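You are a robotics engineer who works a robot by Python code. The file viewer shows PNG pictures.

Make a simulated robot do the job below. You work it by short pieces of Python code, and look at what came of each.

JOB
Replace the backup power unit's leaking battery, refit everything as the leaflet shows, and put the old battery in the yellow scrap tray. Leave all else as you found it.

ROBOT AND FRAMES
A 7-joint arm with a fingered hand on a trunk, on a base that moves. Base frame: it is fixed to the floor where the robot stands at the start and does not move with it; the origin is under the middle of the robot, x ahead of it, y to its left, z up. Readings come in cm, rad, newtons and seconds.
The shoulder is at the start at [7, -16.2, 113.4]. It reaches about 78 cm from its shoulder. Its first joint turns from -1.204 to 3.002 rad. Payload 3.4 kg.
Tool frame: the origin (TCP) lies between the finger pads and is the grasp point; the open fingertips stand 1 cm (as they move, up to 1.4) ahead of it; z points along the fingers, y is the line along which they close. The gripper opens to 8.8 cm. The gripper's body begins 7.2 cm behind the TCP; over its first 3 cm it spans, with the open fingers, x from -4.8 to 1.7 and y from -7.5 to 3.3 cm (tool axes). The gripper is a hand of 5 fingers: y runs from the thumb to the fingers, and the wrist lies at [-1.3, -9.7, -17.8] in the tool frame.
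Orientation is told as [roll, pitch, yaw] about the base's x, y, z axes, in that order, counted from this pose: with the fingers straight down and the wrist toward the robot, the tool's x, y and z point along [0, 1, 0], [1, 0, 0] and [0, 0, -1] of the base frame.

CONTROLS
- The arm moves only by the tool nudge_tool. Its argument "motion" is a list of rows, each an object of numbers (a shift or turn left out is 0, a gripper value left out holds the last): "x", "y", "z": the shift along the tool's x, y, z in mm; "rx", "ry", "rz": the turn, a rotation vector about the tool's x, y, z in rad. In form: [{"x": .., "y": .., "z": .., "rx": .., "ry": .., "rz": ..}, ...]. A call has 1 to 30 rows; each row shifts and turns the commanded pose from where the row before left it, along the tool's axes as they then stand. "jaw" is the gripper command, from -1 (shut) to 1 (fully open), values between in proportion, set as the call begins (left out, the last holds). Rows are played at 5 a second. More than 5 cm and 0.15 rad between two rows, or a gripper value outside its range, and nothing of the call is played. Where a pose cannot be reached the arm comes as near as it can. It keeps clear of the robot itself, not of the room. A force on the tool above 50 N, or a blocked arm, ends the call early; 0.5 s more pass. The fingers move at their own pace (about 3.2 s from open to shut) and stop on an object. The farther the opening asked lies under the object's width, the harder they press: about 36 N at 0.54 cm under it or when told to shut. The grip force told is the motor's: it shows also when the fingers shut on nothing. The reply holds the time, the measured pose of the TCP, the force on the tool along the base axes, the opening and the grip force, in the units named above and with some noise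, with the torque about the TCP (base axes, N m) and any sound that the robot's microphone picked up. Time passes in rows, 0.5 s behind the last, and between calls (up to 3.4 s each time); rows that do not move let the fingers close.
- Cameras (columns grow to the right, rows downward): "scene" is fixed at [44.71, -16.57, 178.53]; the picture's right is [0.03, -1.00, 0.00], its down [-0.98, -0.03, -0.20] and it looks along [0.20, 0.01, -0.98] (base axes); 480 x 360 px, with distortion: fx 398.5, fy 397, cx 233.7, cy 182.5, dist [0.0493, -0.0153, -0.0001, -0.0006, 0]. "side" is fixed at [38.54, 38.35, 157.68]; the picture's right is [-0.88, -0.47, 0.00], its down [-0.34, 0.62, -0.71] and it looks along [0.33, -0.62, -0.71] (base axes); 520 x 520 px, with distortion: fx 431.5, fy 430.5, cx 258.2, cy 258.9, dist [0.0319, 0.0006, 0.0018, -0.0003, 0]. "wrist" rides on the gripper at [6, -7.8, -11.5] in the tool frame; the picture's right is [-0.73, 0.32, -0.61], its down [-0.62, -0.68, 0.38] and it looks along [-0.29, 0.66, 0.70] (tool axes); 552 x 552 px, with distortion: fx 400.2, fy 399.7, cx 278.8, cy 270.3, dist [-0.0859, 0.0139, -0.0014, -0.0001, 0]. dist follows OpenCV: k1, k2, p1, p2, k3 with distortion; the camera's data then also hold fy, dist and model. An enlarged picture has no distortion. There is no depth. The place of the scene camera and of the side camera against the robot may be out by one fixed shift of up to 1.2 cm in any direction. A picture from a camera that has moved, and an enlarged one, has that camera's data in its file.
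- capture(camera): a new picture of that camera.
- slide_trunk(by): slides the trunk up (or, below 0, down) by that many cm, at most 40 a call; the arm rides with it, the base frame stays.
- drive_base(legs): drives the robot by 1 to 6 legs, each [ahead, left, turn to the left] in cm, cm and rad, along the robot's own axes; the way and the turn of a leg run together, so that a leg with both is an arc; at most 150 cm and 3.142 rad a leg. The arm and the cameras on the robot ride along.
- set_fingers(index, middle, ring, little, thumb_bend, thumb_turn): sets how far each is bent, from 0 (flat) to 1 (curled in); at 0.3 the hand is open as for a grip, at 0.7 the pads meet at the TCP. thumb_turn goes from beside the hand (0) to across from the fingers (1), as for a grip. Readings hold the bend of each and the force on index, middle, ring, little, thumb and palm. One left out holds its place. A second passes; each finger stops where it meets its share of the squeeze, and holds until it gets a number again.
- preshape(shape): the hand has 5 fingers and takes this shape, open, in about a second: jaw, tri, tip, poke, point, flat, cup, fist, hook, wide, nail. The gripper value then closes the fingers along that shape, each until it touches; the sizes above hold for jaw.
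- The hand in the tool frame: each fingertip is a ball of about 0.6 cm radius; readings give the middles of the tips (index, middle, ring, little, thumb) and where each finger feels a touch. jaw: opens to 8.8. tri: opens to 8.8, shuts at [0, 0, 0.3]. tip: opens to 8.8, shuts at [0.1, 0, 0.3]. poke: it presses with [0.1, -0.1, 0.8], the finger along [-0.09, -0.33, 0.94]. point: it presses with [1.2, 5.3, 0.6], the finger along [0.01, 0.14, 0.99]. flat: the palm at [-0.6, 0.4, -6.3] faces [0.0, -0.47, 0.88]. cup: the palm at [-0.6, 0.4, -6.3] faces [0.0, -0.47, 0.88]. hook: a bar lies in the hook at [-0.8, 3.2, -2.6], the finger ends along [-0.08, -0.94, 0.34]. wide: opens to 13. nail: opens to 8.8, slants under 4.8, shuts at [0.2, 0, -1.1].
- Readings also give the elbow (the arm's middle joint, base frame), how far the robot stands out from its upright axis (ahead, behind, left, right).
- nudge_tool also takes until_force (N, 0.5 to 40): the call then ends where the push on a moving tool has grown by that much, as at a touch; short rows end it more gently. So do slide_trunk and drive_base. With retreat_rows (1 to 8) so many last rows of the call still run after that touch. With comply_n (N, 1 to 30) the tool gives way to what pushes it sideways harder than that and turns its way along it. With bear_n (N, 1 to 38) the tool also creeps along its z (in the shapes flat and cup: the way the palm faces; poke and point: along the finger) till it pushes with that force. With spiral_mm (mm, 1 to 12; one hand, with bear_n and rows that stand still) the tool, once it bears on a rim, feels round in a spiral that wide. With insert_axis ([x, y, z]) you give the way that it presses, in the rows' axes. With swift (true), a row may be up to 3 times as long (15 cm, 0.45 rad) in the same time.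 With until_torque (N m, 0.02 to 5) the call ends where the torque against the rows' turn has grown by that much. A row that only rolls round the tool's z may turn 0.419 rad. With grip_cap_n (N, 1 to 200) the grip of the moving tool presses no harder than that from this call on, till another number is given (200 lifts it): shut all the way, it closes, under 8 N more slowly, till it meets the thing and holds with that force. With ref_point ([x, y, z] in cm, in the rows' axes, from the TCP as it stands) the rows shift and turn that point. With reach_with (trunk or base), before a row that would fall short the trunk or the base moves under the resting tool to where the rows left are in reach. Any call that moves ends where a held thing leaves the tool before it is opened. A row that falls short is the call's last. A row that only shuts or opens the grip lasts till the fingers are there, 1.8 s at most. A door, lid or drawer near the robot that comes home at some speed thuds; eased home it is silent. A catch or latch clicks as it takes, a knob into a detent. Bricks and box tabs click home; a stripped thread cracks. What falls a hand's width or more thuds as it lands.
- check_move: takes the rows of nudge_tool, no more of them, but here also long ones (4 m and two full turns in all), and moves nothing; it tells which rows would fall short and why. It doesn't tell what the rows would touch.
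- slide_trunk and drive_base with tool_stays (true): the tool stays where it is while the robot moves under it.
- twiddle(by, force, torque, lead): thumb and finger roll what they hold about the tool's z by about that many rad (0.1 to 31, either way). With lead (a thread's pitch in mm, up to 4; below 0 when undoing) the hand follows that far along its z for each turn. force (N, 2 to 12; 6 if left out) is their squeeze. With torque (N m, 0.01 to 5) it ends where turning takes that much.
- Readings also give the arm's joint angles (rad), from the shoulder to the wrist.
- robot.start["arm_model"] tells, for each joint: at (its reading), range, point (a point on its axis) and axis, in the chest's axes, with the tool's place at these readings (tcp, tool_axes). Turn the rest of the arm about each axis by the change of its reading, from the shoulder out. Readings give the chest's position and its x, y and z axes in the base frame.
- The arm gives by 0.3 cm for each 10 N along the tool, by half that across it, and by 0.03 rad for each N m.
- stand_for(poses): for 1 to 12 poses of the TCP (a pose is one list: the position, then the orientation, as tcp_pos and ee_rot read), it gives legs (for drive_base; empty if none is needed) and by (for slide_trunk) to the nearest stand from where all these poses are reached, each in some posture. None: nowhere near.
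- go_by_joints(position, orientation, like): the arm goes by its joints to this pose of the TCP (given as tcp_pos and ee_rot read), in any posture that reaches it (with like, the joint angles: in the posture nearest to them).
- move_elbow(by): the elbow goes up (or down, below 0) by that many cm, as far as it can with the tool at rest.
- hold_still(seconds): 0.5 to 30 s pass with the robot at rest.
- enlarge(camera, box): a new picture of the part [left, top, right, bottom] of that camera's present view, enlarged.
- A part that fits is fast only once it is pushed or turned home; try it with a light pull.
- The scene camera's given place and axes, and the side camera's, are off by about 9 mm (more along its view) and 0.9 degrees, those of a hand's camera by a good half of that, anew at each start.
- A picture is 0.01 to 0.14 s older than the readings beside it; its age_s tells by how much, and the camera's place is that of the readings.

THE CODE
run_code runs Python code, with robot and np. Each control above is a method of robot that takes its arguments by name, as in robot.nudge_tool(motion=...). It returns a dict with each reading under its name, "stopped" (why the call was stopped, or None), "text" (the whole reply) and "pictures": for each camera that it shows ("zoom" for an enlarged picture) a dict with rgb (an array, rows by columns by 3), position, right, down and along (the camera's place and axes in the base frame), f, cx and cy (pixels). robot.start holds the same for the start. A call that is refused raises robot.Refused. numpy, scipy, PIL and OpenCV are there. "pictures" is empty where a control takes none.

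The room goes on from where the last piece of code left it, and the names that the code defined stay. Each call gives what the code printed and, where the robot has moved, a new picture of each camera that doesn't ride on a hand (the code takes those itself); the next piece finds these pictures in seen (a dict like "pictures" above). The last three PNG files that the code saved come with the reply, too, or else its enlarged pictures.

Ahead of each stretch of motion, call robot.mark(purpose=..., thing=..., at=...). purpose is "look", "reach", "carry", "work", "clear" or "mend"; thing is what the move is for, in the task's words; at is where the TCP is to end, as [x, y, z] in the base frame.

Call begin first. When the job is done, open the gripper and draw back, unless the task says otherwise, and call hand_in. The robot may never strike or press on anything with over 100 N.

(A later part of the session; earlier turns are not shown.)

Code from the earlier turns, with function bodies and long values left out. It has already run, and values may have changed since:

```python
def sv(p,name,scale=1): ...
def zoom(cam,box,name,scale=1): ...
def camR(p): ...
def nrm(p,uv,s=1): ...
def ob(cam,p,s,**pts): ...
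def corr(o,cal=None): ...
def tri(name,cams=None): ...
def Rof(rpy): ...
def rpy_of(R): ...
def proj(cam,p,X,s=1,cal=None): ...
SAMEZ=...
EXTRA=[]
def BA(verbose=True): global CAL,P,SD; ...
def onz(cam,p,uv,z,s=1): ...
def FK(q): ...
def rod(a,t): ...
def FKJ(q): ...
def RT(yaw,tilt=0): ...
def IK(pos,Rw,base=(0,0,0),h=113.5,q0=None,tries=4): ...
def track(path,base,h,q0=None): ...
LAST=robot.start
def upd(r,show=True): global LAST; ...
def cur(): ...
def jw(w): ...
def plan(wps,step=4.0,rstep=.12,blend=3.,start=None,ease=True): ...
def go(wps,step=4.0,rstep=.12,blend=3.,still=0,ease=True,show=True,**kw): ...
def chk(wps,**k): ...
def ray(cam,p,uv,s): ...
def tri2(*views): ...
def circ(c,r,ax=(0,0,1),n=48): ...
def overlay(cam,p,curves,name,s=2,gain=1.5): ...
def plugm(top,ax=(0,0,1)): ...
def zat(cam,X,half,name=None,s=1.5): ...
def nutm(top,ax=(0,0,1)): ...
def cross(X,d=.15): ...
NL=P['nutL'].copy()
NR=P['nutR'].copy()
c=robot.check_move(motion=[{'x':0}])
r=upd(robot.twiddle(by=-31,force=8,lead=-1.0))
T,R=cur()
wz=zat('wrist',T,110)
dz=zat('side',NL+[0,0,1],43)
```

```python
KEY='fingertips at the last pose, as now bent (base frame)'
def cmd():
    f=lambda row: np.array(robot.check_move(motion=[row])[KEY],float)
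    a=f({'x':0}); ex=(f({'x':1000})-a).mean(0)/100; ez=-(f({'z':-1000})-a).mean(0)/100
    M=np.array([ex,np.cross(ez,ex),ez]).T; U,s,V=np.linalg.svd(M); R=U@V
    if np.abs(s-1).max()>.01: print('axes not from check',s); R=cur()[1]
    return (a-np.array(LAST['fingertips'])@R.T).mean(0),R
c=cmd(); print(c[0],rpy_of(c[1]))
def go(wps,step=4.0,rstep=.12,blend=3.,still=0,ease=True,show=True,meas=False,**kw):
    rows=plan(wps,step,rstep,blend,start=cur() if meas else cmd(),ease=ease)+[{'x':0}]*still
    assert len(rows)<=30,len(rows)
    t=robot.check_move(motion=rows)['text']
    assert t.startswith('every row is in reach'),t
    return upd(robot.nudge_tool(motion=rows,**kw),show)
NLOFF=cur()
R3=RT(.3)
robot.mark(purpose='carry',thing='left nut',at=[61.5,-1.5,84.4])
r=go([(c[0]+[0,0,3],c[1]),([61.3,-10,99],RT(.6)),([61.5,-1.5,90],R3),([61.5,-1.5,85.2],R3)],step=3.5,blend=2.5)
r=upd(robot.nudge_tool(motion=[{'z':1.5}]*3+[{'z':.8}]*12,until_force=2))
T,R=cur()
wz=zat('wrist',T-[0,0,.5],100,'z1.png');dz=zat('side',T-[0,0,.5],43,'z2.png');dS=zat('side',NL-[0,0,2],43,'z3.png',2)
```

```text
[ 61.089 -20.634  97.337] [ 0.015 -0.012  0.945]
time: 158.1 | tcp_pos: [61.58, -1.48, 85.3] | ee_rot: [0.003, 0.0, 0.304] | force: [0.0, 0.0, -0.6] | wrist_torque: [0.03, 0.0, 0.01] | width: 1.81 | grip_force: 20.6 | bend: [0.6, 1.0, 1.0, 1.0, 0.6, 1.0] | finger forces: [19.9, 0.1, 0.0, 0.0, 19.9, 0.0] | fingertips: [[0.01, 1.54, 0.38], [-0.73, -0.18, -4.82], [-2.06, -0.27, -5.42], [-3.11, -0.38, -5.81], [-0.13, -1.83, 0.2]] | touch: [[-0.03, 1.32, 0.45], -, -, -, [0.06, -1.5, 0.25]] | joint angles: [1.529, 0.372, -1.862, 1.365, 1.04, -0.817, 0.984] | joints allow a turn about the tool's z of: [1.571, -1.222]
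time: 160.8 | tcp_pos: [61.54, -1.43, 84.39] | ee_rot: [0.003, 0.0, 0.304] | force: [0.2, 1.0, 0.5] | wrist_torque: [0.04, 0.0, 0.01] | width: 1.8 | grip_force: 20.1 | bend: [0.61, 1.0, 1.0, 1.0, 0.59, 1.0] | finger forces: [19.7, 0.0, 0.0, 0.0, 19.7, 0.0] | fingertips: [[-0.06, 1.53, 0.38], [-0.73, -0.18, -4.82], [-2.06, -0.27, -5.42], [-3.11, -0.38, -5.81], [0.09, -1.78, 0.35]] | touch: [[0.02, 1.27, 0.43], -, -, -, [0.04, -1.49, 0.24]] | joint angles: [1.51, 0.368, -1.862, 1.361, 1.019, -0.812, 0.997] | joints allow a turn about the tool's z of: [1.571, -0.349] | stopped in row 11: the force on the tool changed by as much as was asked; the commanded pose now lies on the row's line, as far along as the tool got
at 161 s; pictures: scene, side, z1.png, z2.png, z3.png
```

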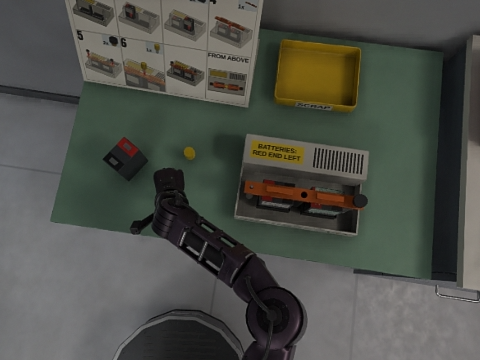

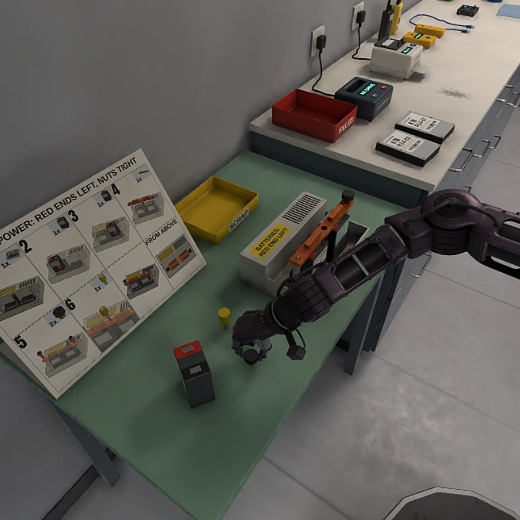

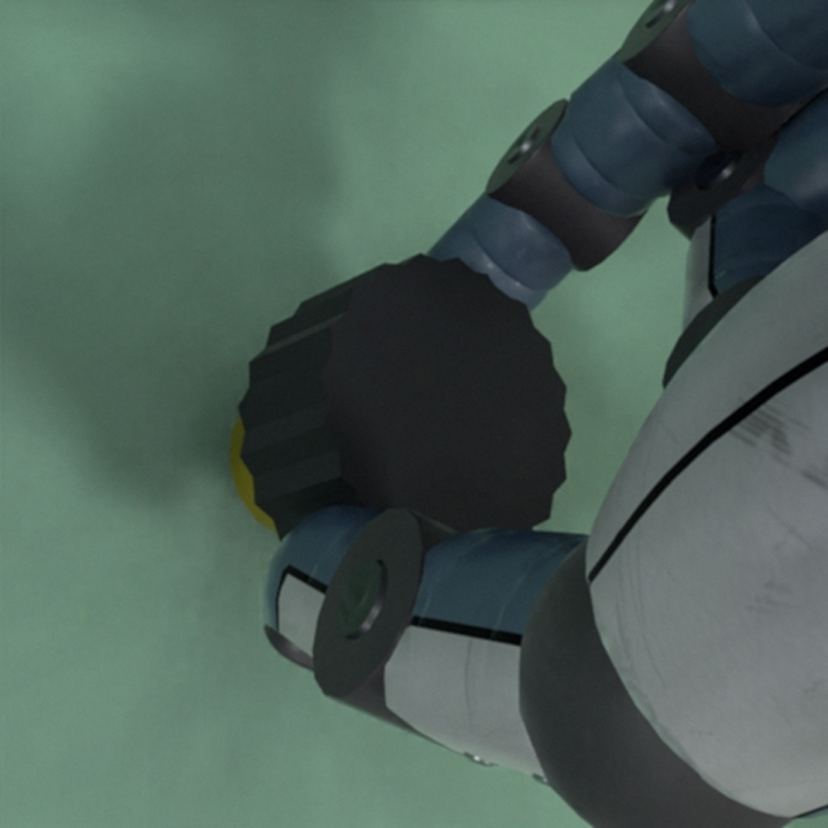

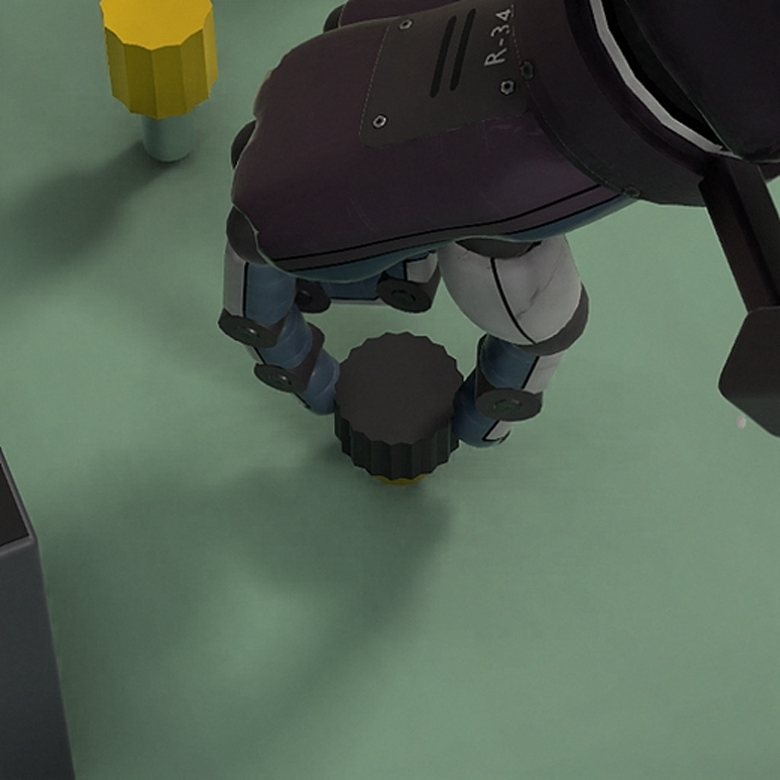

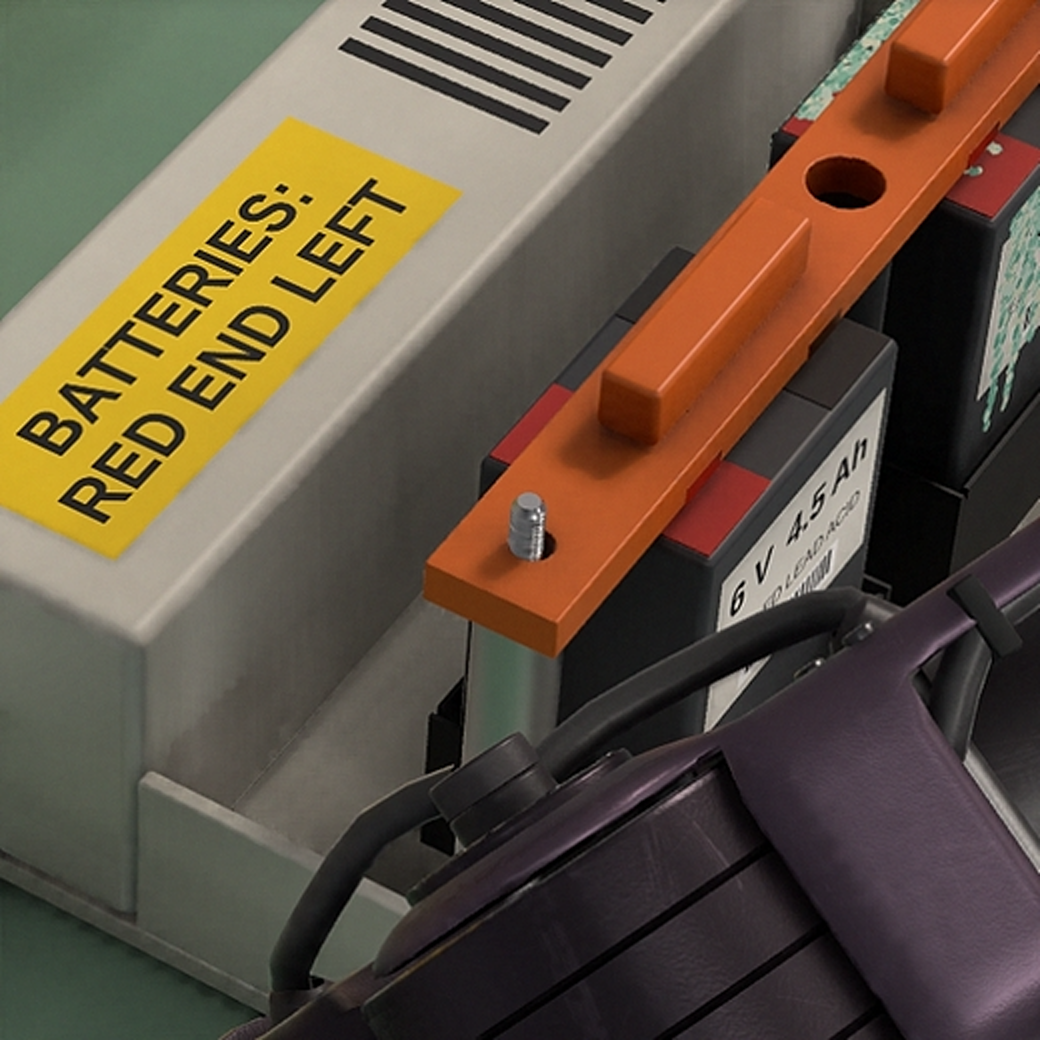

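```python
NUT1SET=cur()
robot.mark(purpose='clear',thing='left nut',at=[61.5,-1.5,89])
r=upd(robot.nudge_tool(motion=[{'x':0}],jaw=jw(4.0)))
wN1=zat('wrist',T-[0,0,.5],100)
robot.mark(purpose='reach',thing='right nut',at=[NR[0],NR[1],96.45])
Rm=RT(-.5)
r=go([([61.5,-1.5,90],R3),([61,-10,100.5],RT(.1)),([58.8,-40,101.5],Rm),([NR[0],NR[1],100.3],Rm),([NR[0],NR[1],98.4],Rm)],step=4,still=1)
wz=zat('wrist',NR,110);dz=zat('side',NR+[0,0,1],43)
overlay('wrist',wz,nutm(NR),'z1.png');overlay('side',dz,nutm(NR),'z2.png')
sS=zat('scene',[61,-12,90],62,'z3.png',2)
```

```text
time: 162.2 | tcp_pos: [61.46, -1.44, 84.32] | ee_rot: [0.003, 0.0, 0.304] | force: [-0.2, -0.1, 0.1] | mean force: [-0.08, 0.04, 0.59] | wrist_torque: [0.0, 0.0, -0.01] | width: 3.95 | grip_force: 0.0 | bend: [0.51, 0.93, 0.96, 0.97, 0.52, 1.0] | finger forces: [0.0, 0.0, 0.1, 0.0, 0.1, 0.1] | fingertips: [[0.05, 2.62, 0.39], [-0.83, -0.35, -4.0], [-2.16, -0.61, -4.74], [-3.12, -0.71, -5.26], [0.01, -2.72, 0.18]] | joint angles: [1.508, 0.37, -1.862, 1.363, 1.016, -0.81, 0.998] | joints allow a turn about the tool's z of: [1.571, -0.349]
time: 166.1 | tcp_pos: [58.39, -43.1, 98.39] | ee_rot: [-0.003, 0.001, -0.497] | force: [0.3, 0.7, 0.3] | wrist_torque: [-0.02, -0.02, 0.01] | width: 3.92 | grip_force: 0.1 | bend: [0.51, 0.93, 0.95, 0.97, 0.52, 1.0] | finger forces: [0.0, 0.1, 0.0, 0.1, 0.0, 0.1] | fingertips: [[0.05, 2.62, 0.39], [-0.76, -0.28, -4.02], [-2.17, -0.59, -4.71], [-3.07, -0.7, -5.21], [-0.02, -2.64, 0.32]] | joint angles: [1.829, 1.096, -1.855, 1.346, 1.223, -1.086, 0.852] | joints allow a turn about the tool's z of: [1.047, -1.222]
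at 166 s; pictures: scene, side, z1.png, z2.png, z3.png
```

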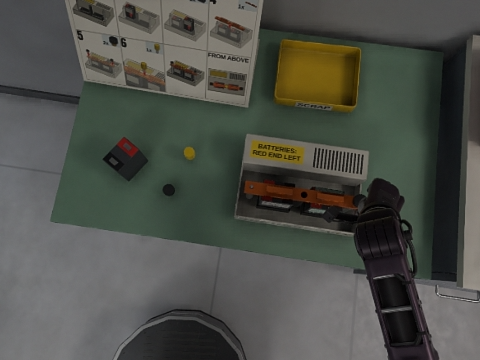

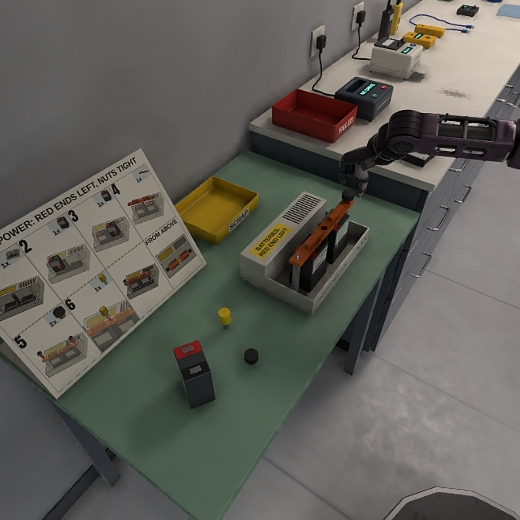

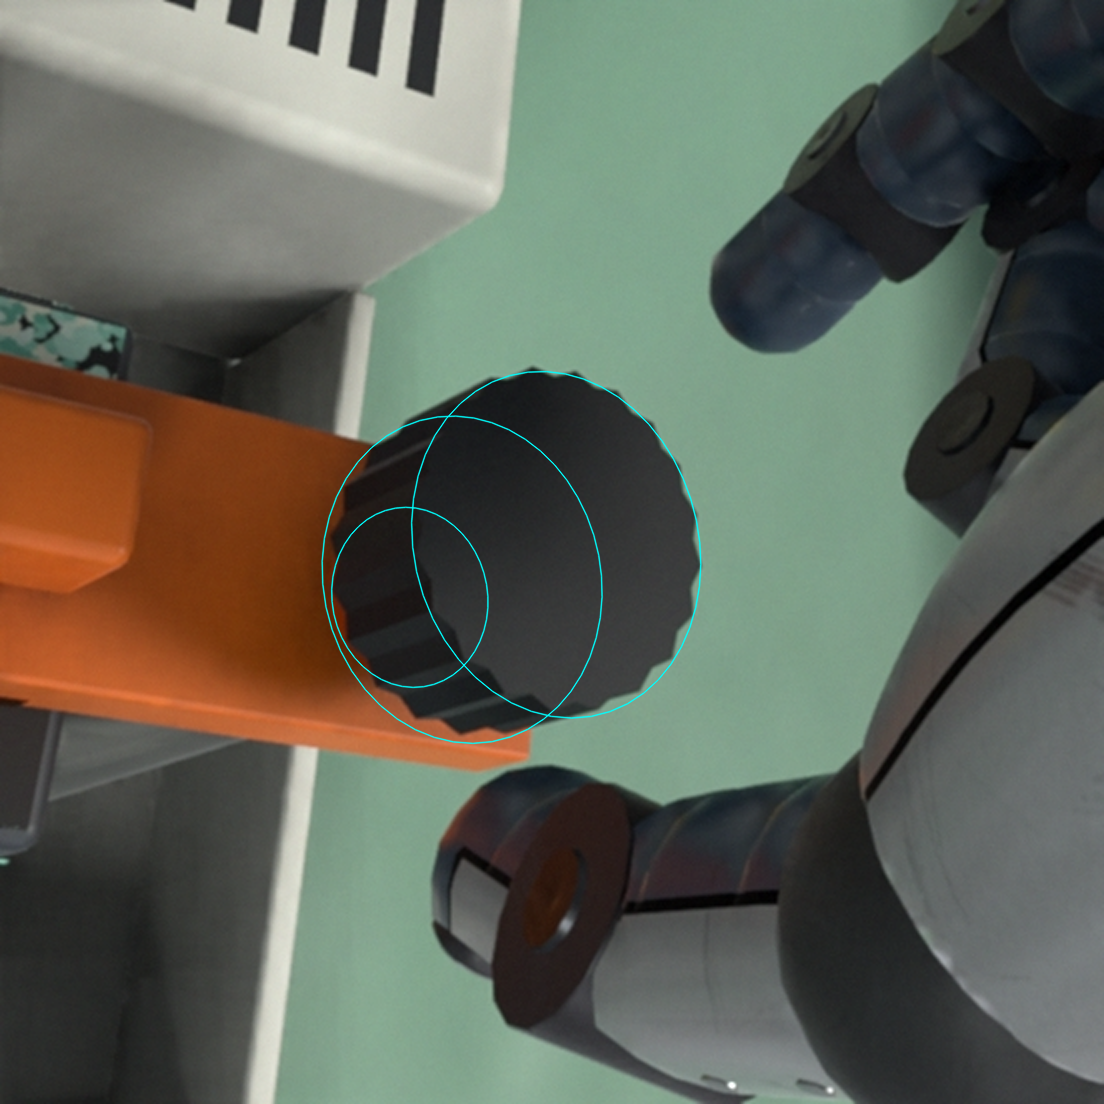

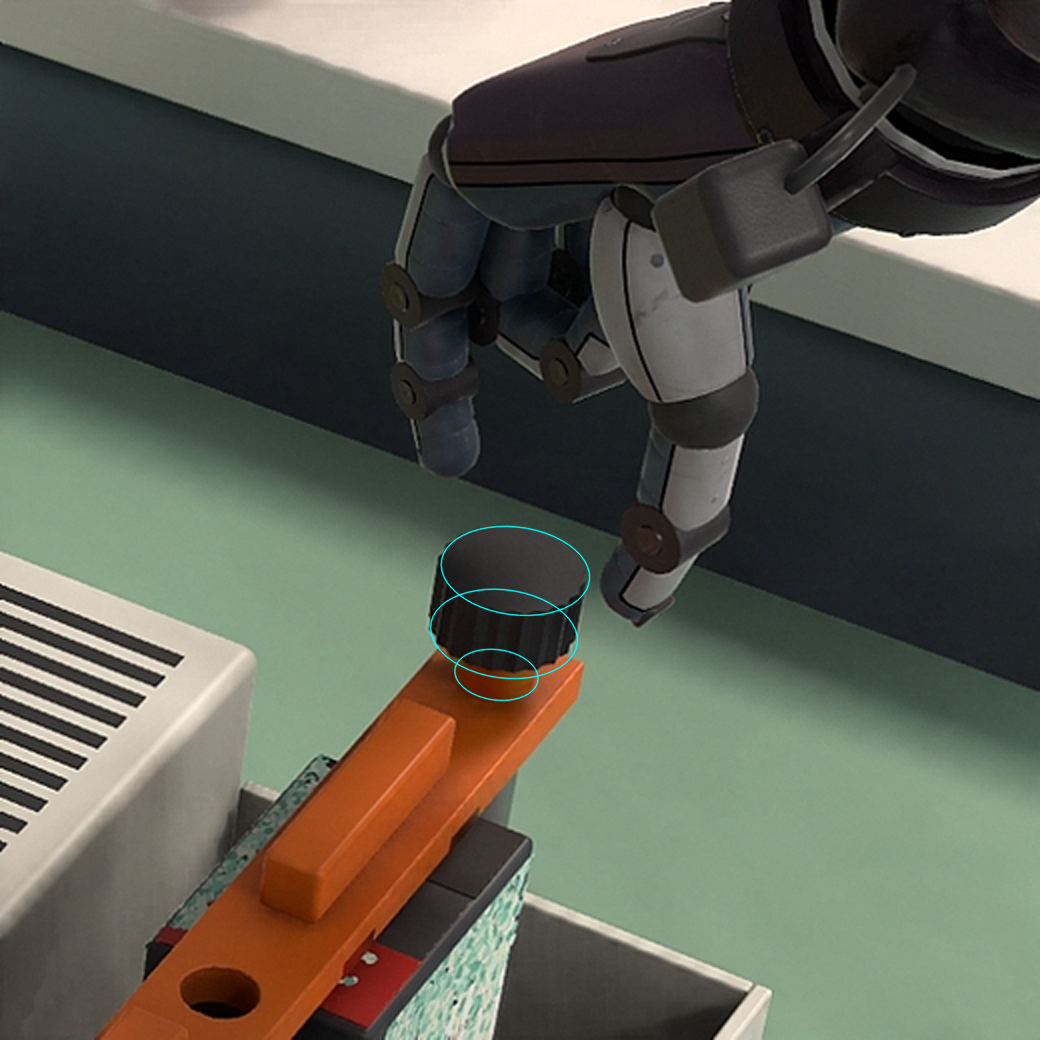

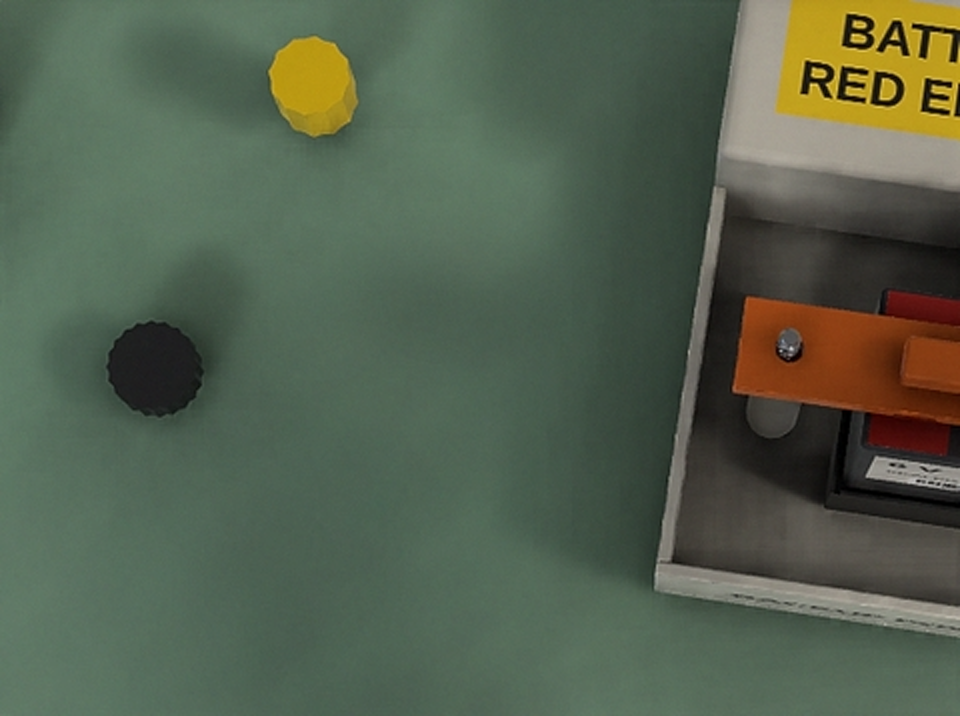

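```python
ob('wrist',wz,2,nutR=(554,541))
ob('scene',sS,2,studL=(790,335));ob('side',dS,2,studL=(529,499))
print(tri('studL'))
c=cmd();print(c[0],rpy_of(c[1]),cur()[0])
r=go([([NR[0],NR[1],96.5],Rm)],step=1.5,jaw=jw(3.6),still=1,meas=True)
if np.linalg.norm(cur()[0]-[NR[0],NR[1],96.5])<.25:
    robot.mark(purpose='work',thing='right nut',at=[NR[0],NR[1],97.2])
    tot=0
    for i in range(3):
        r=upd(robot.twiddle(by=-31,force=10,lead=-1.0)); tot+=r['fingers rolled']
        if r['stopped']: break
        if np.linalg.norm(cur()[0][:2]-NR[:2])>.35 or cur()[0][2]>97.0: break
    print(tot)
T,R=cur()
wz=zat('wrist',T,110);dz=zat('side',NR+[0,0,1],43)
overlay('wrist',wz,[],'z1.png',1.5);overlay('side',dz,nutm(NR),'z2.png')
```

```text
(array([ 61.051, -20.63 ,  95.232]), [0.03277256152884332, 0.03277256152882473])
[ 58.572 -42.925  98.394] [ 0.  -0.  -0.5] [ 58.39 -43.1   98.39]
time: 167.3 | tcp_pos: [58.69, -42.8, 96.55] | ee_rot: [0.002, -0.005, -0.506] | force: [1.1, -0.4, 0.5] | wrist_torque: [-0.03, -0.01, 0.02] | width: 3.44 | grip_force: 0.0 | bend: [0.53, 0.93, 0.95, 0.97, 0.53, 1.0] | finger forces: [0.1, 0.1, 0.0, 0.1, 0.0, 0.0] | fingertips: [[-0.03, 2.4, 0.35], [-0.76, -0.28, -4.02], [-2.17, -0.59, -4.71], [-3.07, -0.7, -5.21], [0.0, -2.5, 0.15]] | joint angles: [1.789, 1.093, -1.859, 1.351, 1.194, -1.049, 0.897] | joints allow a turn about the tool's z of: [1.222, -1.222]
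time: 233.8 | tcp_pos: [58.87, -42.8, 96.93] | ee_rot: [0.02, -0.008, 0.366] | force: [0.4, 0.3, -0.9] | mean force: [0.02, 0.32, 0.12] | wrist_torque: [0.0, 0.01, -0.01] | width: 3.39 | grip_force: 0.0 | bend: [0.53, 0.93, 0.96, 0.98, 0.54, 1.0] | finger forces: [0.0, 0.0, 0.1, 0.1, 0.0, 0.0] | fingertips: [[0.06, 2.32, 0.39], [-0.76, -0.28, -4.02], [-1.94, -0.6, -4.74], [-3.05, -0.7, -5.34], [0.0, -2.33, 0.23]] | joint angles: [1.363, 1.033, -1.086, 0.951, 1.635, -1.189, -0.527] | fingers rolled: -8.203 | strokes: 8
time: 295.7 | tcp_pos: [58.73, -42.82, 96.97] | ee_rot: [0.019, -0.013, 0.374] | force: [0.5, -0.2, 0.4] | mean force: [0.09, 0.23, -0.26] | wrist_torque: [-0.05, 0.03, 0.01] | width: 2.79 | grip_force: 0.0 | bend: [0.56, 0.97, 0.99, 1.0, 0.57, 1.0] | finger forces: [0.1, 0.1, 0.1, 0.0, 0.0, 0.1] | fingertips: [[-0.04, 2.04, 0.43], [-0.76, -0.29, -4.4], [-2.09, -0.61, -5.14], [-3.08, -0.59, -5.59], [0.05, -2.13, 0.25]] | joint angles: [1.25, 0.995, -0.831, 0.951, 1.494, -1.274, -0.539] | fingers rolled: -7.33 | strokes: 7
time: 329.7 | tcp_pos: [58.73, -42.96, 97.61] | ee_rot: [0.024, -0.013, 0.374] | force: [-0.9, -0.5, -0.3] | wrist_torque: [-0.02, 0.0, -0.03] | width: 2.15 | grip_force: 9.9 | bend: [0.6, 1.0, 1.0, 1.0, 0.6, 1.0] | finger forces: [9.5, 0.1, 0.0, 0.1, 9.6, 0.1] | fingertips: [[0.16, 1.65, 0.24], [-0.69, -0.21, -4.9], [-2.13, -0.24, -5.51], [-3.07, -0.4, -5.89], [-0.05, -1.85, 0.3]] | touch: [[0.07, 1.26, 0.28], -, -, -, [0.03, -1.35, 0.32]] | joint angles: [1.274, 0.99, -0.834, 0.934, 1.494, -1.293, -0.545] | fingers rolled: -4.189 | strokes: 4 | stopped: it has come off its thread and is still held
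-19.722
at 330 s; pictures: scene, side, z1.png, z2.png
```

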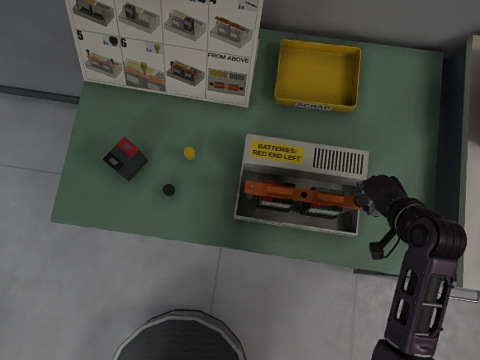

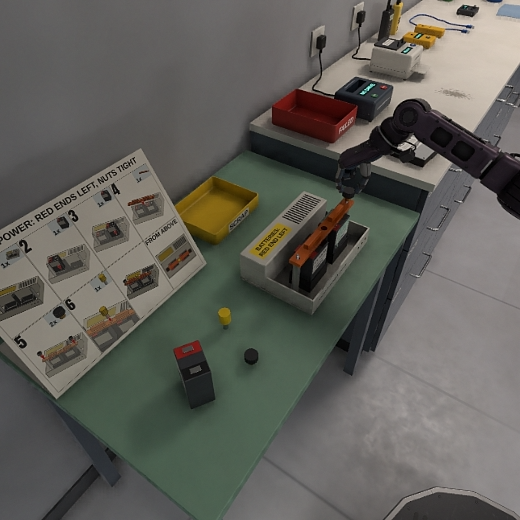

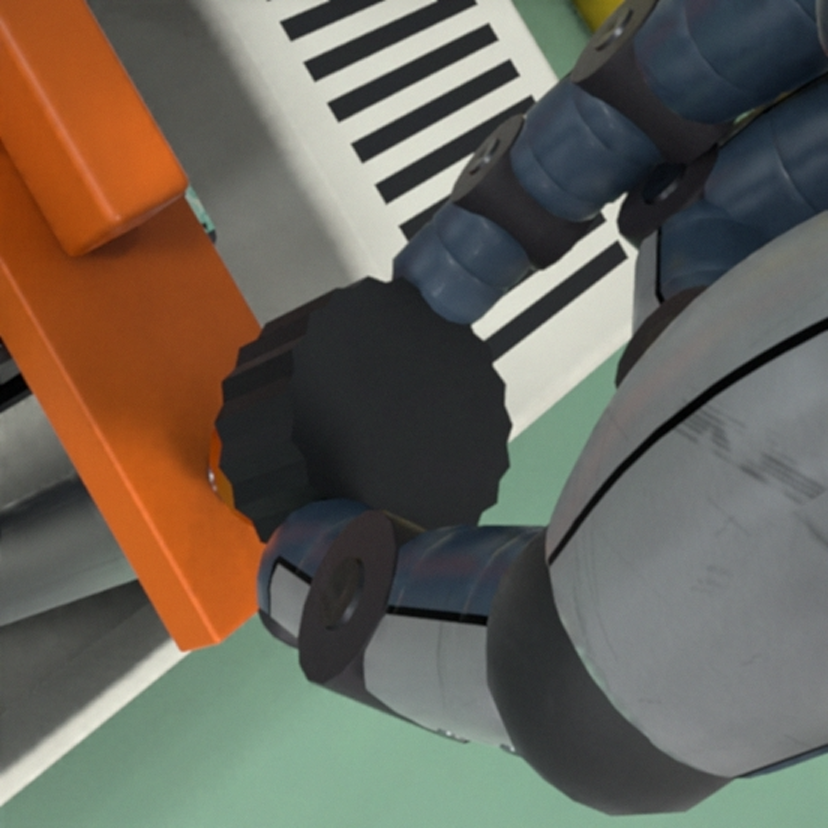

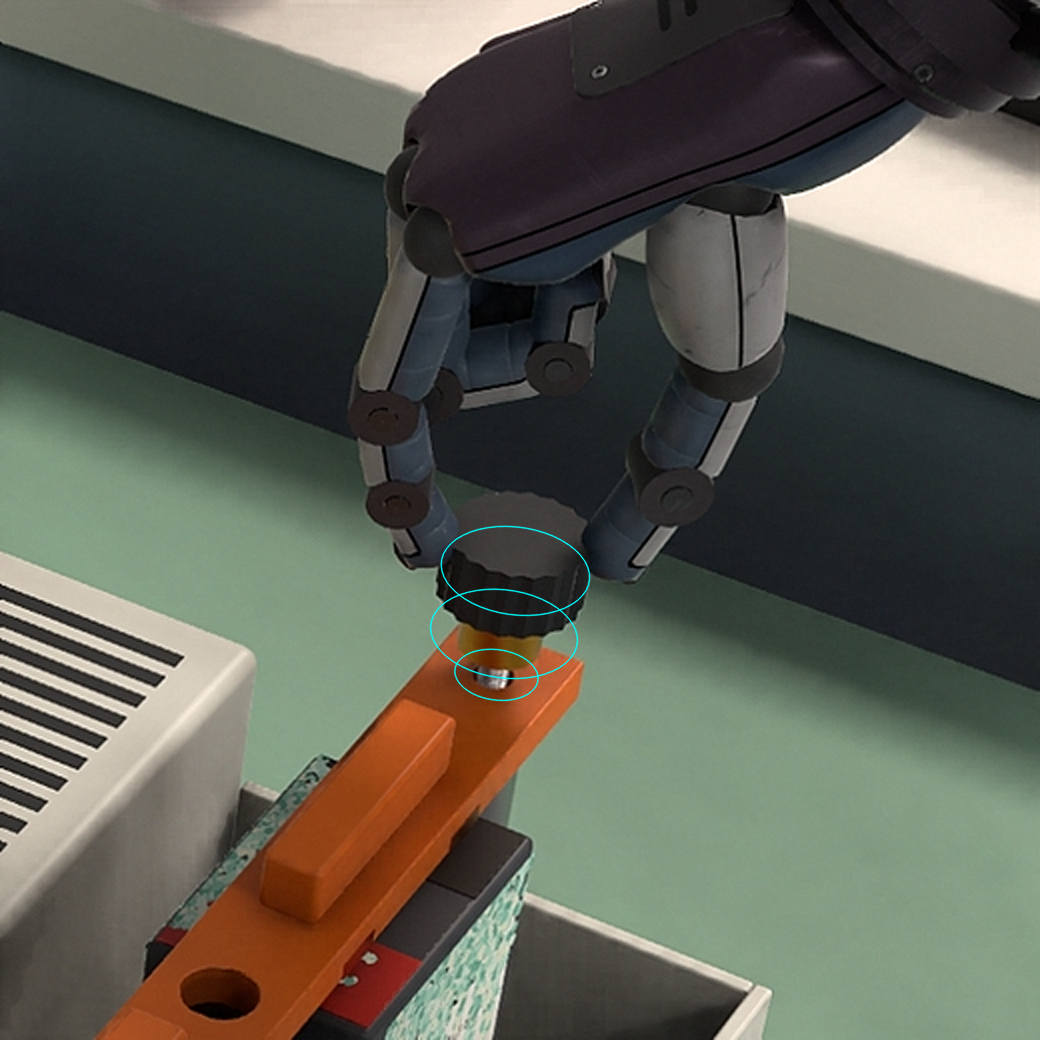

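```python
c=cmd(); R1=RT(.1)
robot.mark(purpose='carry',thing='right nut',at=[61.5,-8,84.75])
r=go([(c[0]+[0,0,3],c[1]),([60.8,-20,101],RT(.2)),([61.5,-9,97],R1),([61.5,-8,89],R1),([61.5,-8,85.5],R1)],step=3.5,blend=2.5,grip_cap_n=9)
if r['width']>1.5 and not r['stopped']:
    r=upd(robot.nudge_tool(motion=[{'z':1.5}]*3+[{'z':.8}]*12,until_force=2))
T,R=cur()
wz=zat('wrist',T-[0,0,.5],100,'z1.png');dz=zat('side',T-[0,0,.5],43,'z2.png');dS2=zat('side',NR-[0,0,2],43,'z3.png',2)
```

```text
time: 333.8 | tcp_pos: [61.38, -7.83, 85.5] | ee_rot: [0.003, -0.001, 0.098] | force: [-0.6, -0.4, 0.2] | wrist_torque: [0.0, 0.01, 0.0] | width: 2.15 | grip_force: 9.3 | bend: [0.6, 1.0, 1.0, 1.0, 0.59, 1.0] | finger forces: [8.2, 0.0, 0.1, 0.0, 8.4, 0.1] | fingertips: [[-0.01, 1.58, 0.36], [-0.69, -0.21, -4.9], [-2.13, -0.24, -5.51], [-3.07, -0.4, -5.89], [0.01, -1.83, 0.26]] | touch: [[-0.01, 1.27, 0.28], -, -, -, [0.02, -1.49, 0.31]] | joint angles: [1.365, 0.534, -1.566, 1.475, 0.857, -1.059, 1.025] | joints allow a turn about the tool's z of: [1.396, -1.396]
time: 336.4 | tcp_pos: [61.43, -7.94, 84.66] | ee_rot: [0.003, -0.001, 0.098] | force: [-0.8, 0.2, 0.3] | wrist_torque: [0.01, 0.01, -0.01] | width: 2.08 | grip_force: 8.6 | bend: [0.6, 1.0, 1.0, 1.0, 0.6, 1.0] | finger forces: [8.6, 0.0, 0.0, 0.0, 8.8, 0.0] | fingertips: [[-0.01, 1.58, 0.36], [-0.69, -0.21, -4.9], [-2.13, -0.24, -5.51], [-3.07, -0.4, -5.89], [0.01, -1.83, 0.26]] | touch: [[0.0, 1.34, 0.3], -, -, -, [0.02, -1.5, 0.41]] | joint angles: [1.347, 0.527, -1.567, 1.457, 0.845, -1.045, 1.025] | joints allow a turn about the tool's z of: [1.396, -1.396] | stopped in row 11: the force on the tool changed by as much as was asked; the commanded pose now lies on the row's line, as far along as the tool got
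at 336 s; pictures: scene, side, z1.png, z2.png, z3.png
```

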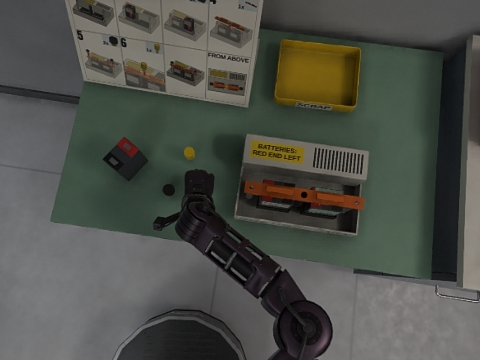

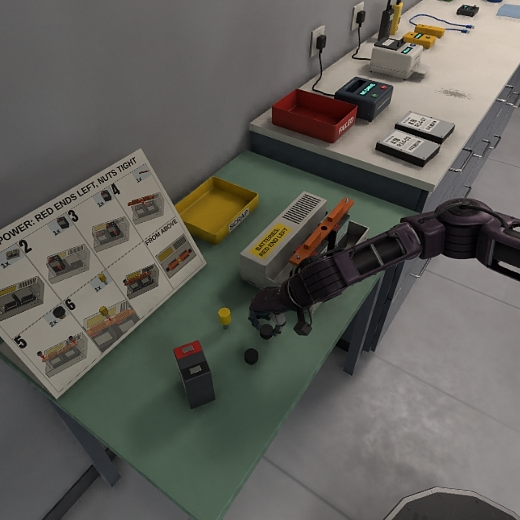

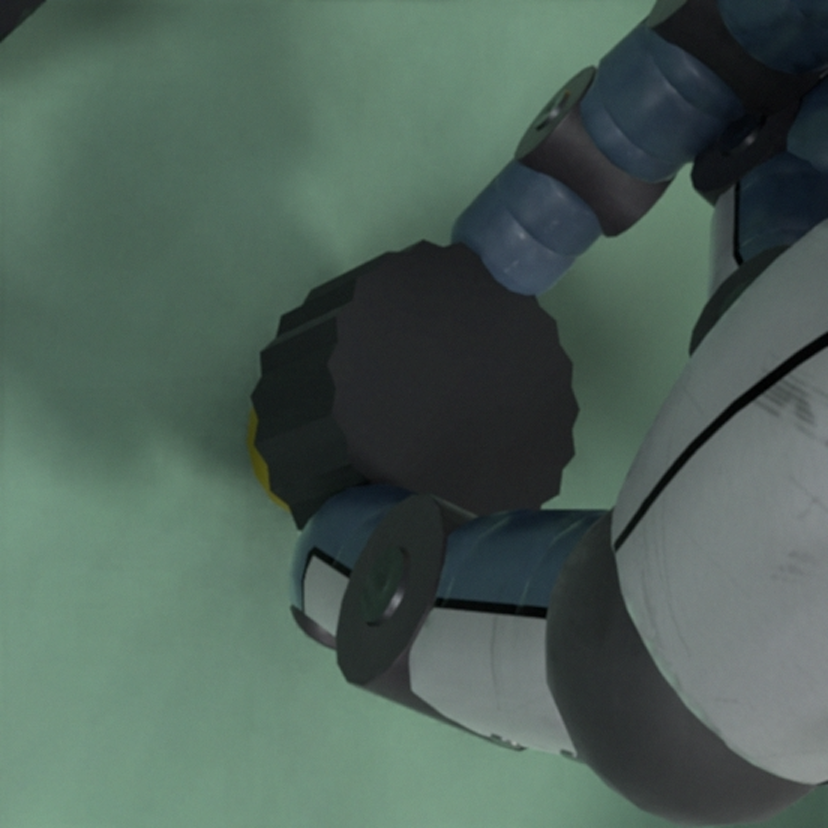

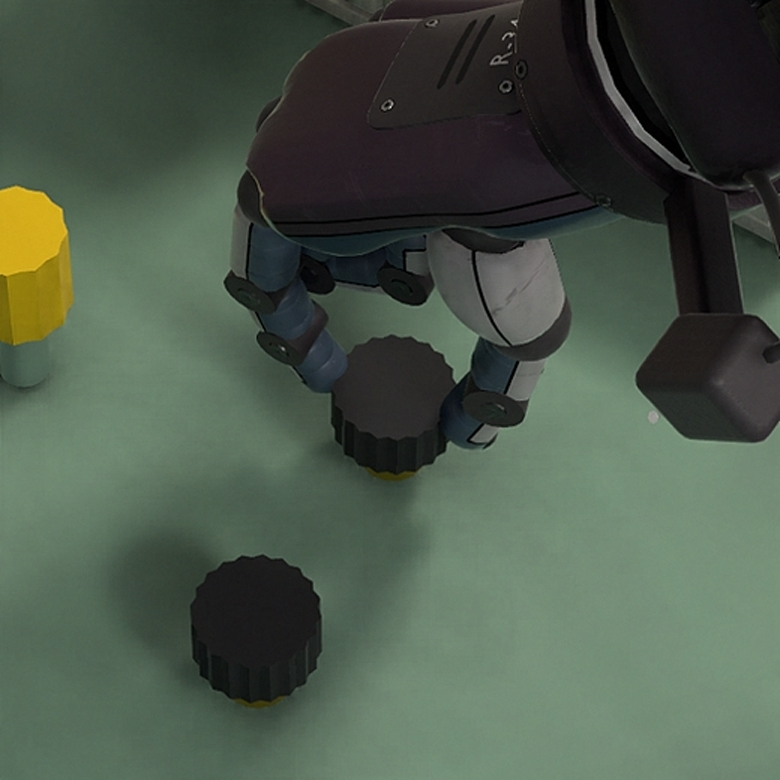

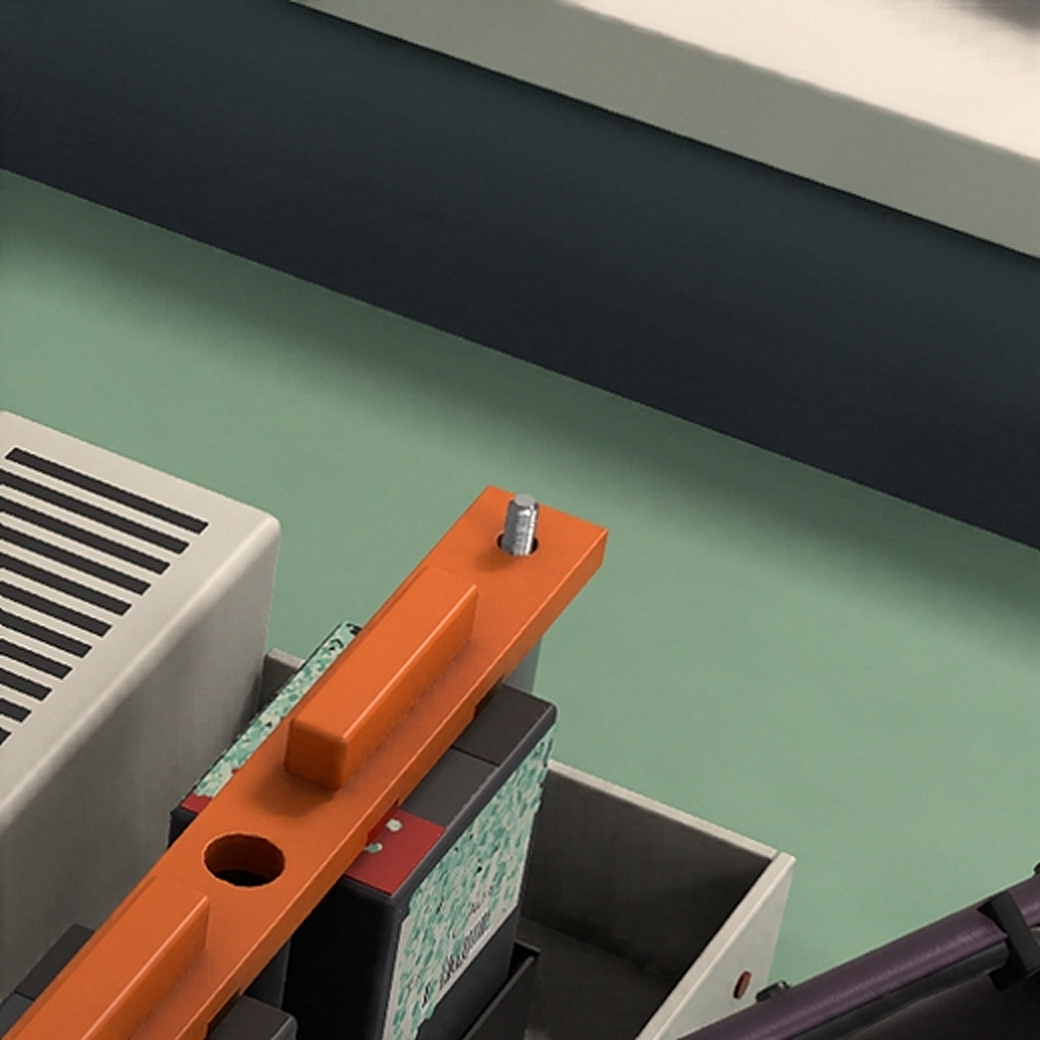

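```python
NUT2SET=cur()
sA2=zoom('scene',[235,165,315,225],'z1.png',2)
sB2=zoom('scene',[295,170,375,230],'z2.png',2)
overlay('scene',sA2,[],'z1.png');overlay('scene',sB2,[],'z2.png')
print(tri2(('scene',sA2,(376,290),2),('side',dS,(660,394),2)),tri2(('scene',sA2,(383,249),2),('side',dS,(603,369),2)))
print(P['barFL'],P['barBL'],P['barFR'])
```

```text
z1.png (960, 716)
z2.png (960, 716)
(array([ 60.181, -23.752,  95.497]), array([0.166, 0.166])) (array([ 61.094, -23.824,  95.533]), array([0.015, 0.015]))
[ 59.884 -19.132  94.174] [ 62.407 -19.396  94.13 ] [ 57.218 -44.159  94.124]
at 336 s; pictures: z1.png, z2.png
```

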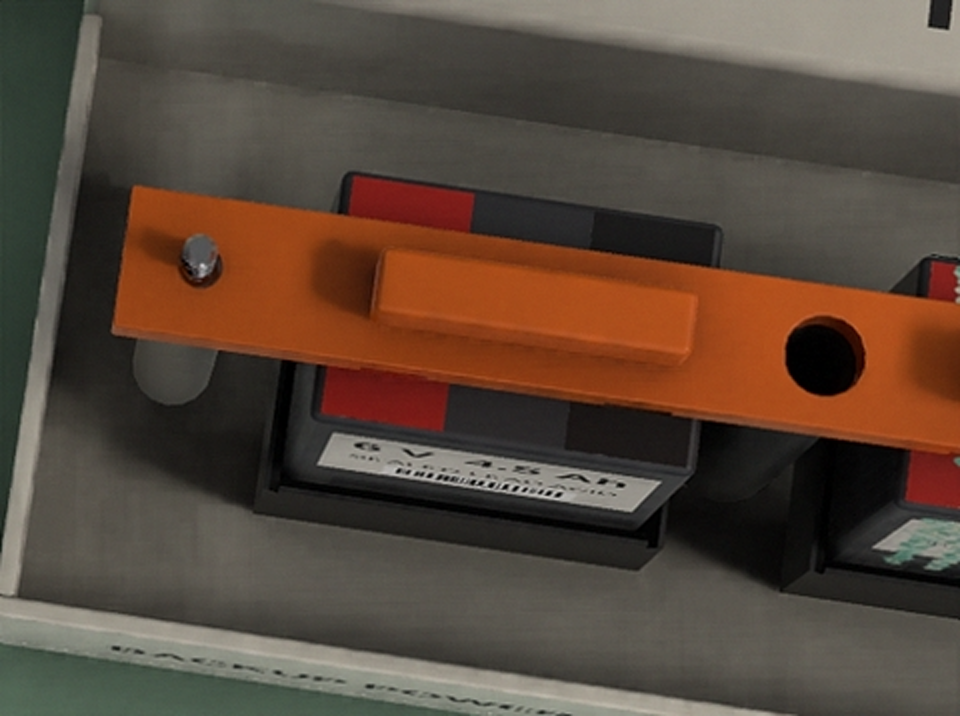

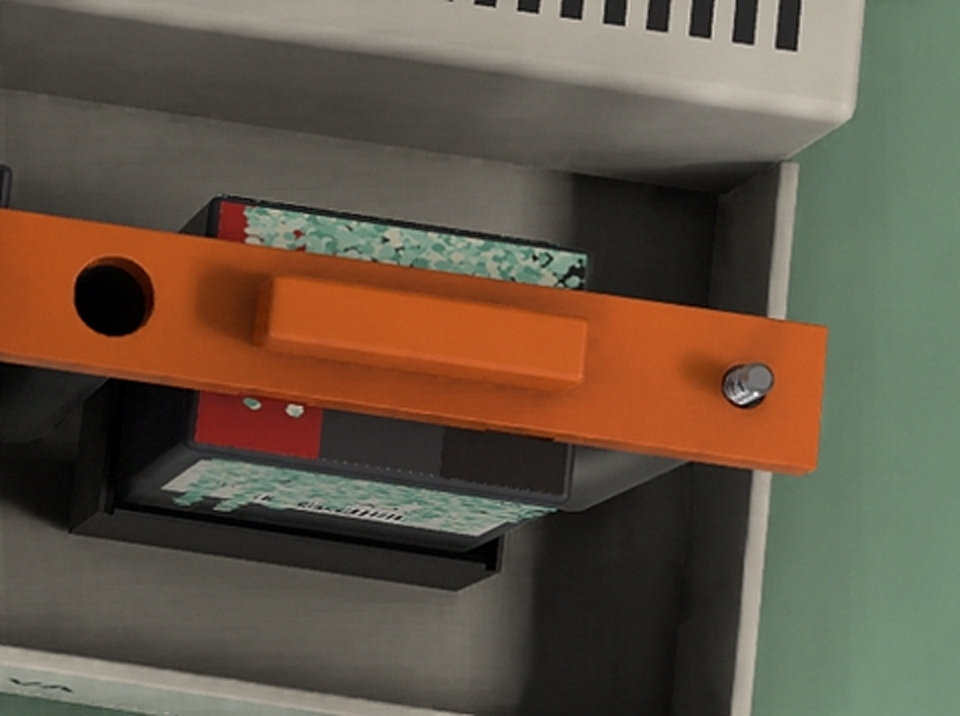

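```python
ob('scene',sA2,2,studL=(202,248),bBL=(133,185),bFL=(113,331),holeC=(825,356));ob('scene',sB2,2,studR=(759,378),bBR=(827,326),bFR=(817,469),holeC=(114,296))
ob('side',dS2,2,studR=(526,500),bBR=(490,486),bFR=(607,529),holeC=(245,859));ob('side',dS,2,bBL=(425,568),bFL=(559,622),holeC=(846,182))
SAMEZ+= [['studL','studR'],['bBL','bFL','bBR','bFR','holeC']]
EXTRA.append(lambda D:np.r_[(D['nutL']-D['studL'])[:2],(D['nutR']-D['studR'])[:2]]/.03)
BA(['nutL','pin','nutR','studL','studR','bBL','bFL','bBR','bFR','holeC','b1R1','b2R1','plugT'])
SL=P['studL'].copy();SR=P['studR'].copy()
eL=(P['bBL']+P['bFL'])/2;eR=(P['bBR']+P['bFR'])/2; ub=(eL-eR)/np.linalg.norm(eL-eR); yawB=np.arctan2(ub[1],ub[0])-np.pi/2
us=(SL-SR)/np.linalg.norm(SL-SR); YU=np.arctan2(us[1],us[0])-np.pi/2; RU=RT(YU)
G=(eL+eR)/2+4.1*ub; G[2]=95.15
print(yawB,YU,G,np.linalg.norm(eL-eR),np.linalg.norm(SL-SR))
robot.mark(purpose='clear',thing='right nut',at=[61.5,-8,90])
r=upd(robot.nudge_tool(motion=[{'x':0}],jaw=jw(4.0)))
wN2=zat('wrist',T-[0,0,.5],100)
RB=RT(yawB)
robot.mark(purpose='reach',thing='hold-down bar',at=list(map(float,G)))
r=go([([61.5,-8,91],R1),([61.2,-13,100],RT(0)),([G[0],G[1],100],RB)],step=4)
upd(robot.preshape(shape='tri'),False)
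r=go([(G+[0,0,.05],RB)],step=1.2,jaw=jw(3.0),still=2)
def barm(c,yaw,pitch=0,roll=0):
    Rb=rod([0,0,1],yaw)@rod([1,0,0],pitch)@rod([0,1,0],roll); f=lambda x,y,z:np.array(c)+Rb@np.array([x,y,z])
    out=[[f(a*1.3,b*12.55,z) for a,b in((1,1),(1,-1),(-1,-1),(-1,1),(1,1))] for z in (0,-.8)]
    out+=[circ(f(0,y,0),rr,Rb[:,2]) for y,rr in((11.2,.42),(-11.2,.42),(0,.7))]
    out+=[[f(a*.6,s*(5.3+b*2.8),1.2) for a,b in((1,1),(1,-1),(-1,-1),(-1,1),(1,1))] for s in(1,-1)]
    return out
BARC=(eL+eR)/2
wf=robot.capture(camera='wrist')['pictures']['wrist'];overlay('wrist',wf,barm(BARC,yawB)[2:],'z1.png')
dz=zat('side',G,43);overlay('side',dz,barm(BARC,yawB),'z2.png')
```

```text
cost 105.07213780750688 rms 0.694400805739346
scene [0.955 0.125 1.379] [ 0.064 -0.034 -0.412]
side [ 0.351 -0.038  0.819] [-0.443 -0.193  0.04 ]
wrist [ 0.193 -0.814  0.17 ] [-0.09  -0.007 -0.196]
  out scene barFL [ 0.611 -3.617]
  out side barFL [-0.123  3.213]
  out side t_t [-0.215 -5.267]
nutL [ 61.027 -20.644  96.7  ] [0.039 0.041 0.061]
pin [ 59.816 -31.805  96.792] [0.037 0.04  0.061]
nutR [ 58.551 -42.883  96.718] [0.04  0.051 0.059]
studL [ 61.035 -20.642  95.221] [0.037 0.04  0.066]
studR [ 58.566 -42.873  95.22 ] [0.043 0.053 0.067]
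bBL [ 62.322 -19.407  94.106] [0.042 0.047 0.064]
bFL [ 59.707 -19.184  94.139] [0.043 0.046 0.065]
bBR [ 59.732 -44.42   94.119] [0.049 0.061 0.065]
bFR [ 57.199 -44.185  94.121] [0.048 0.06  0.065]
holeC [ 59.75  -31.819  94.128] [0.039 0.045 0.061]
b1R1 [ 58.541 -22.98   92.981] [0.035 0.034 0.057]
b2R1 [ 57.4   -33.507  92.981] [0.036 0.042 0.061]
plugT [70.135 -6.028 87.114] [0.048 0.046 0.072]
-0.10157944761891957 -0.11061295553036121 [ 60.156 -27.72   95.15 ] 25.136539129222395 22.3674513890612
time: 337.7 | tcp_pos: [61.44, -7.94, 84.64] | ee_rot: [0.003, -0.001, 0.098] | force: [0.3, -0.5, 0.4] | mean force: [-0.15, -0.08, 0.59] | wrist_torque: [0.03, 0.01, 0.02] | width: 4.01 | grip_force: 0.1 | bend: [0.51, 0.93, 0.96, 0.98, 0.53, 1.0] | finger forces: [0.0, 0.1, 0.0, 0.1, 0.0, 0.0] | fingertips: [[0.0, 2.56, 0.3], [-0.69, -0.28, -4.01], [-2.06, -0.61, -4.69], [-3.05, -0.85, -5.34], [-0.02, -2.71, 0.32]] | joint angles: [1.347, 0.527, -1.567, 1.457, 0.843, -1.045, 1.025] | joints allow a turn about the tool's z of: [1.396, -1.396]
time: 340.3 | tcp_pos: [60.12, -27.71, 100.01] | ee_rot: [-0.003, 0.001, -0.102] | force: [0.0, 0.5, 0.0] | wrist_torque: [0.01, 0.05, 0.01] | width: 4.0 | grip_force: 0.1 | bend: [0.51, 0.93, 0.95, 0.96, 0.53, 1.0] | finger forces: [0.1, 0.0, 0.0, 0.0, 0.0, 0.1] | fingertips: [[0.0, 2.56, 0.3], [-0.69, -0.28, -4.01], [-2.06, -0.61, -4.69], [-3.02, -0.68, -5.24], [-0.02, -2.71, 0.32]] | joint angles: [1.634, 0.953, -1.511, 1.532, 1.178, -1.189, 0.74] | joints allow a turn about the tool's z of: [1.396, -1.222]
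time: 343.3 | tcp_pos: [60.19, -27.82, 95.15] | ee_rot: [-0.003, 0.001, -0.102] | force: [0.7, -0.1, 0.3] | mean force: [0.02, -0.27, -0.41] | wrist_torque: [-0.01, 0.0, -0.02] | width: 2.92 | grip_force: 0.0 | bend: [0.56, 0.56, 0.95, 0.96, 0.57, 1.0] | finger forces: [0.1, 0.0, 0.0, 0.1, 0.0, 0.0] | fingertips: [[0.69, 2.13, 0.38], [-0.7, 2.06, 0.38], [-2.06, -0.61, -4.69], [-3.02, -0.68, -5.24], [0.04, -2.2, 0.37]] | joint angles: [1.532, 0.96, -1.527, 1.546, 1.103, -1.1, 0.791] | joints allow a turn about the tool's z of: [1.396, -1.396]
at 343 s; pictures: scene, side, z1.png, z2.png
```

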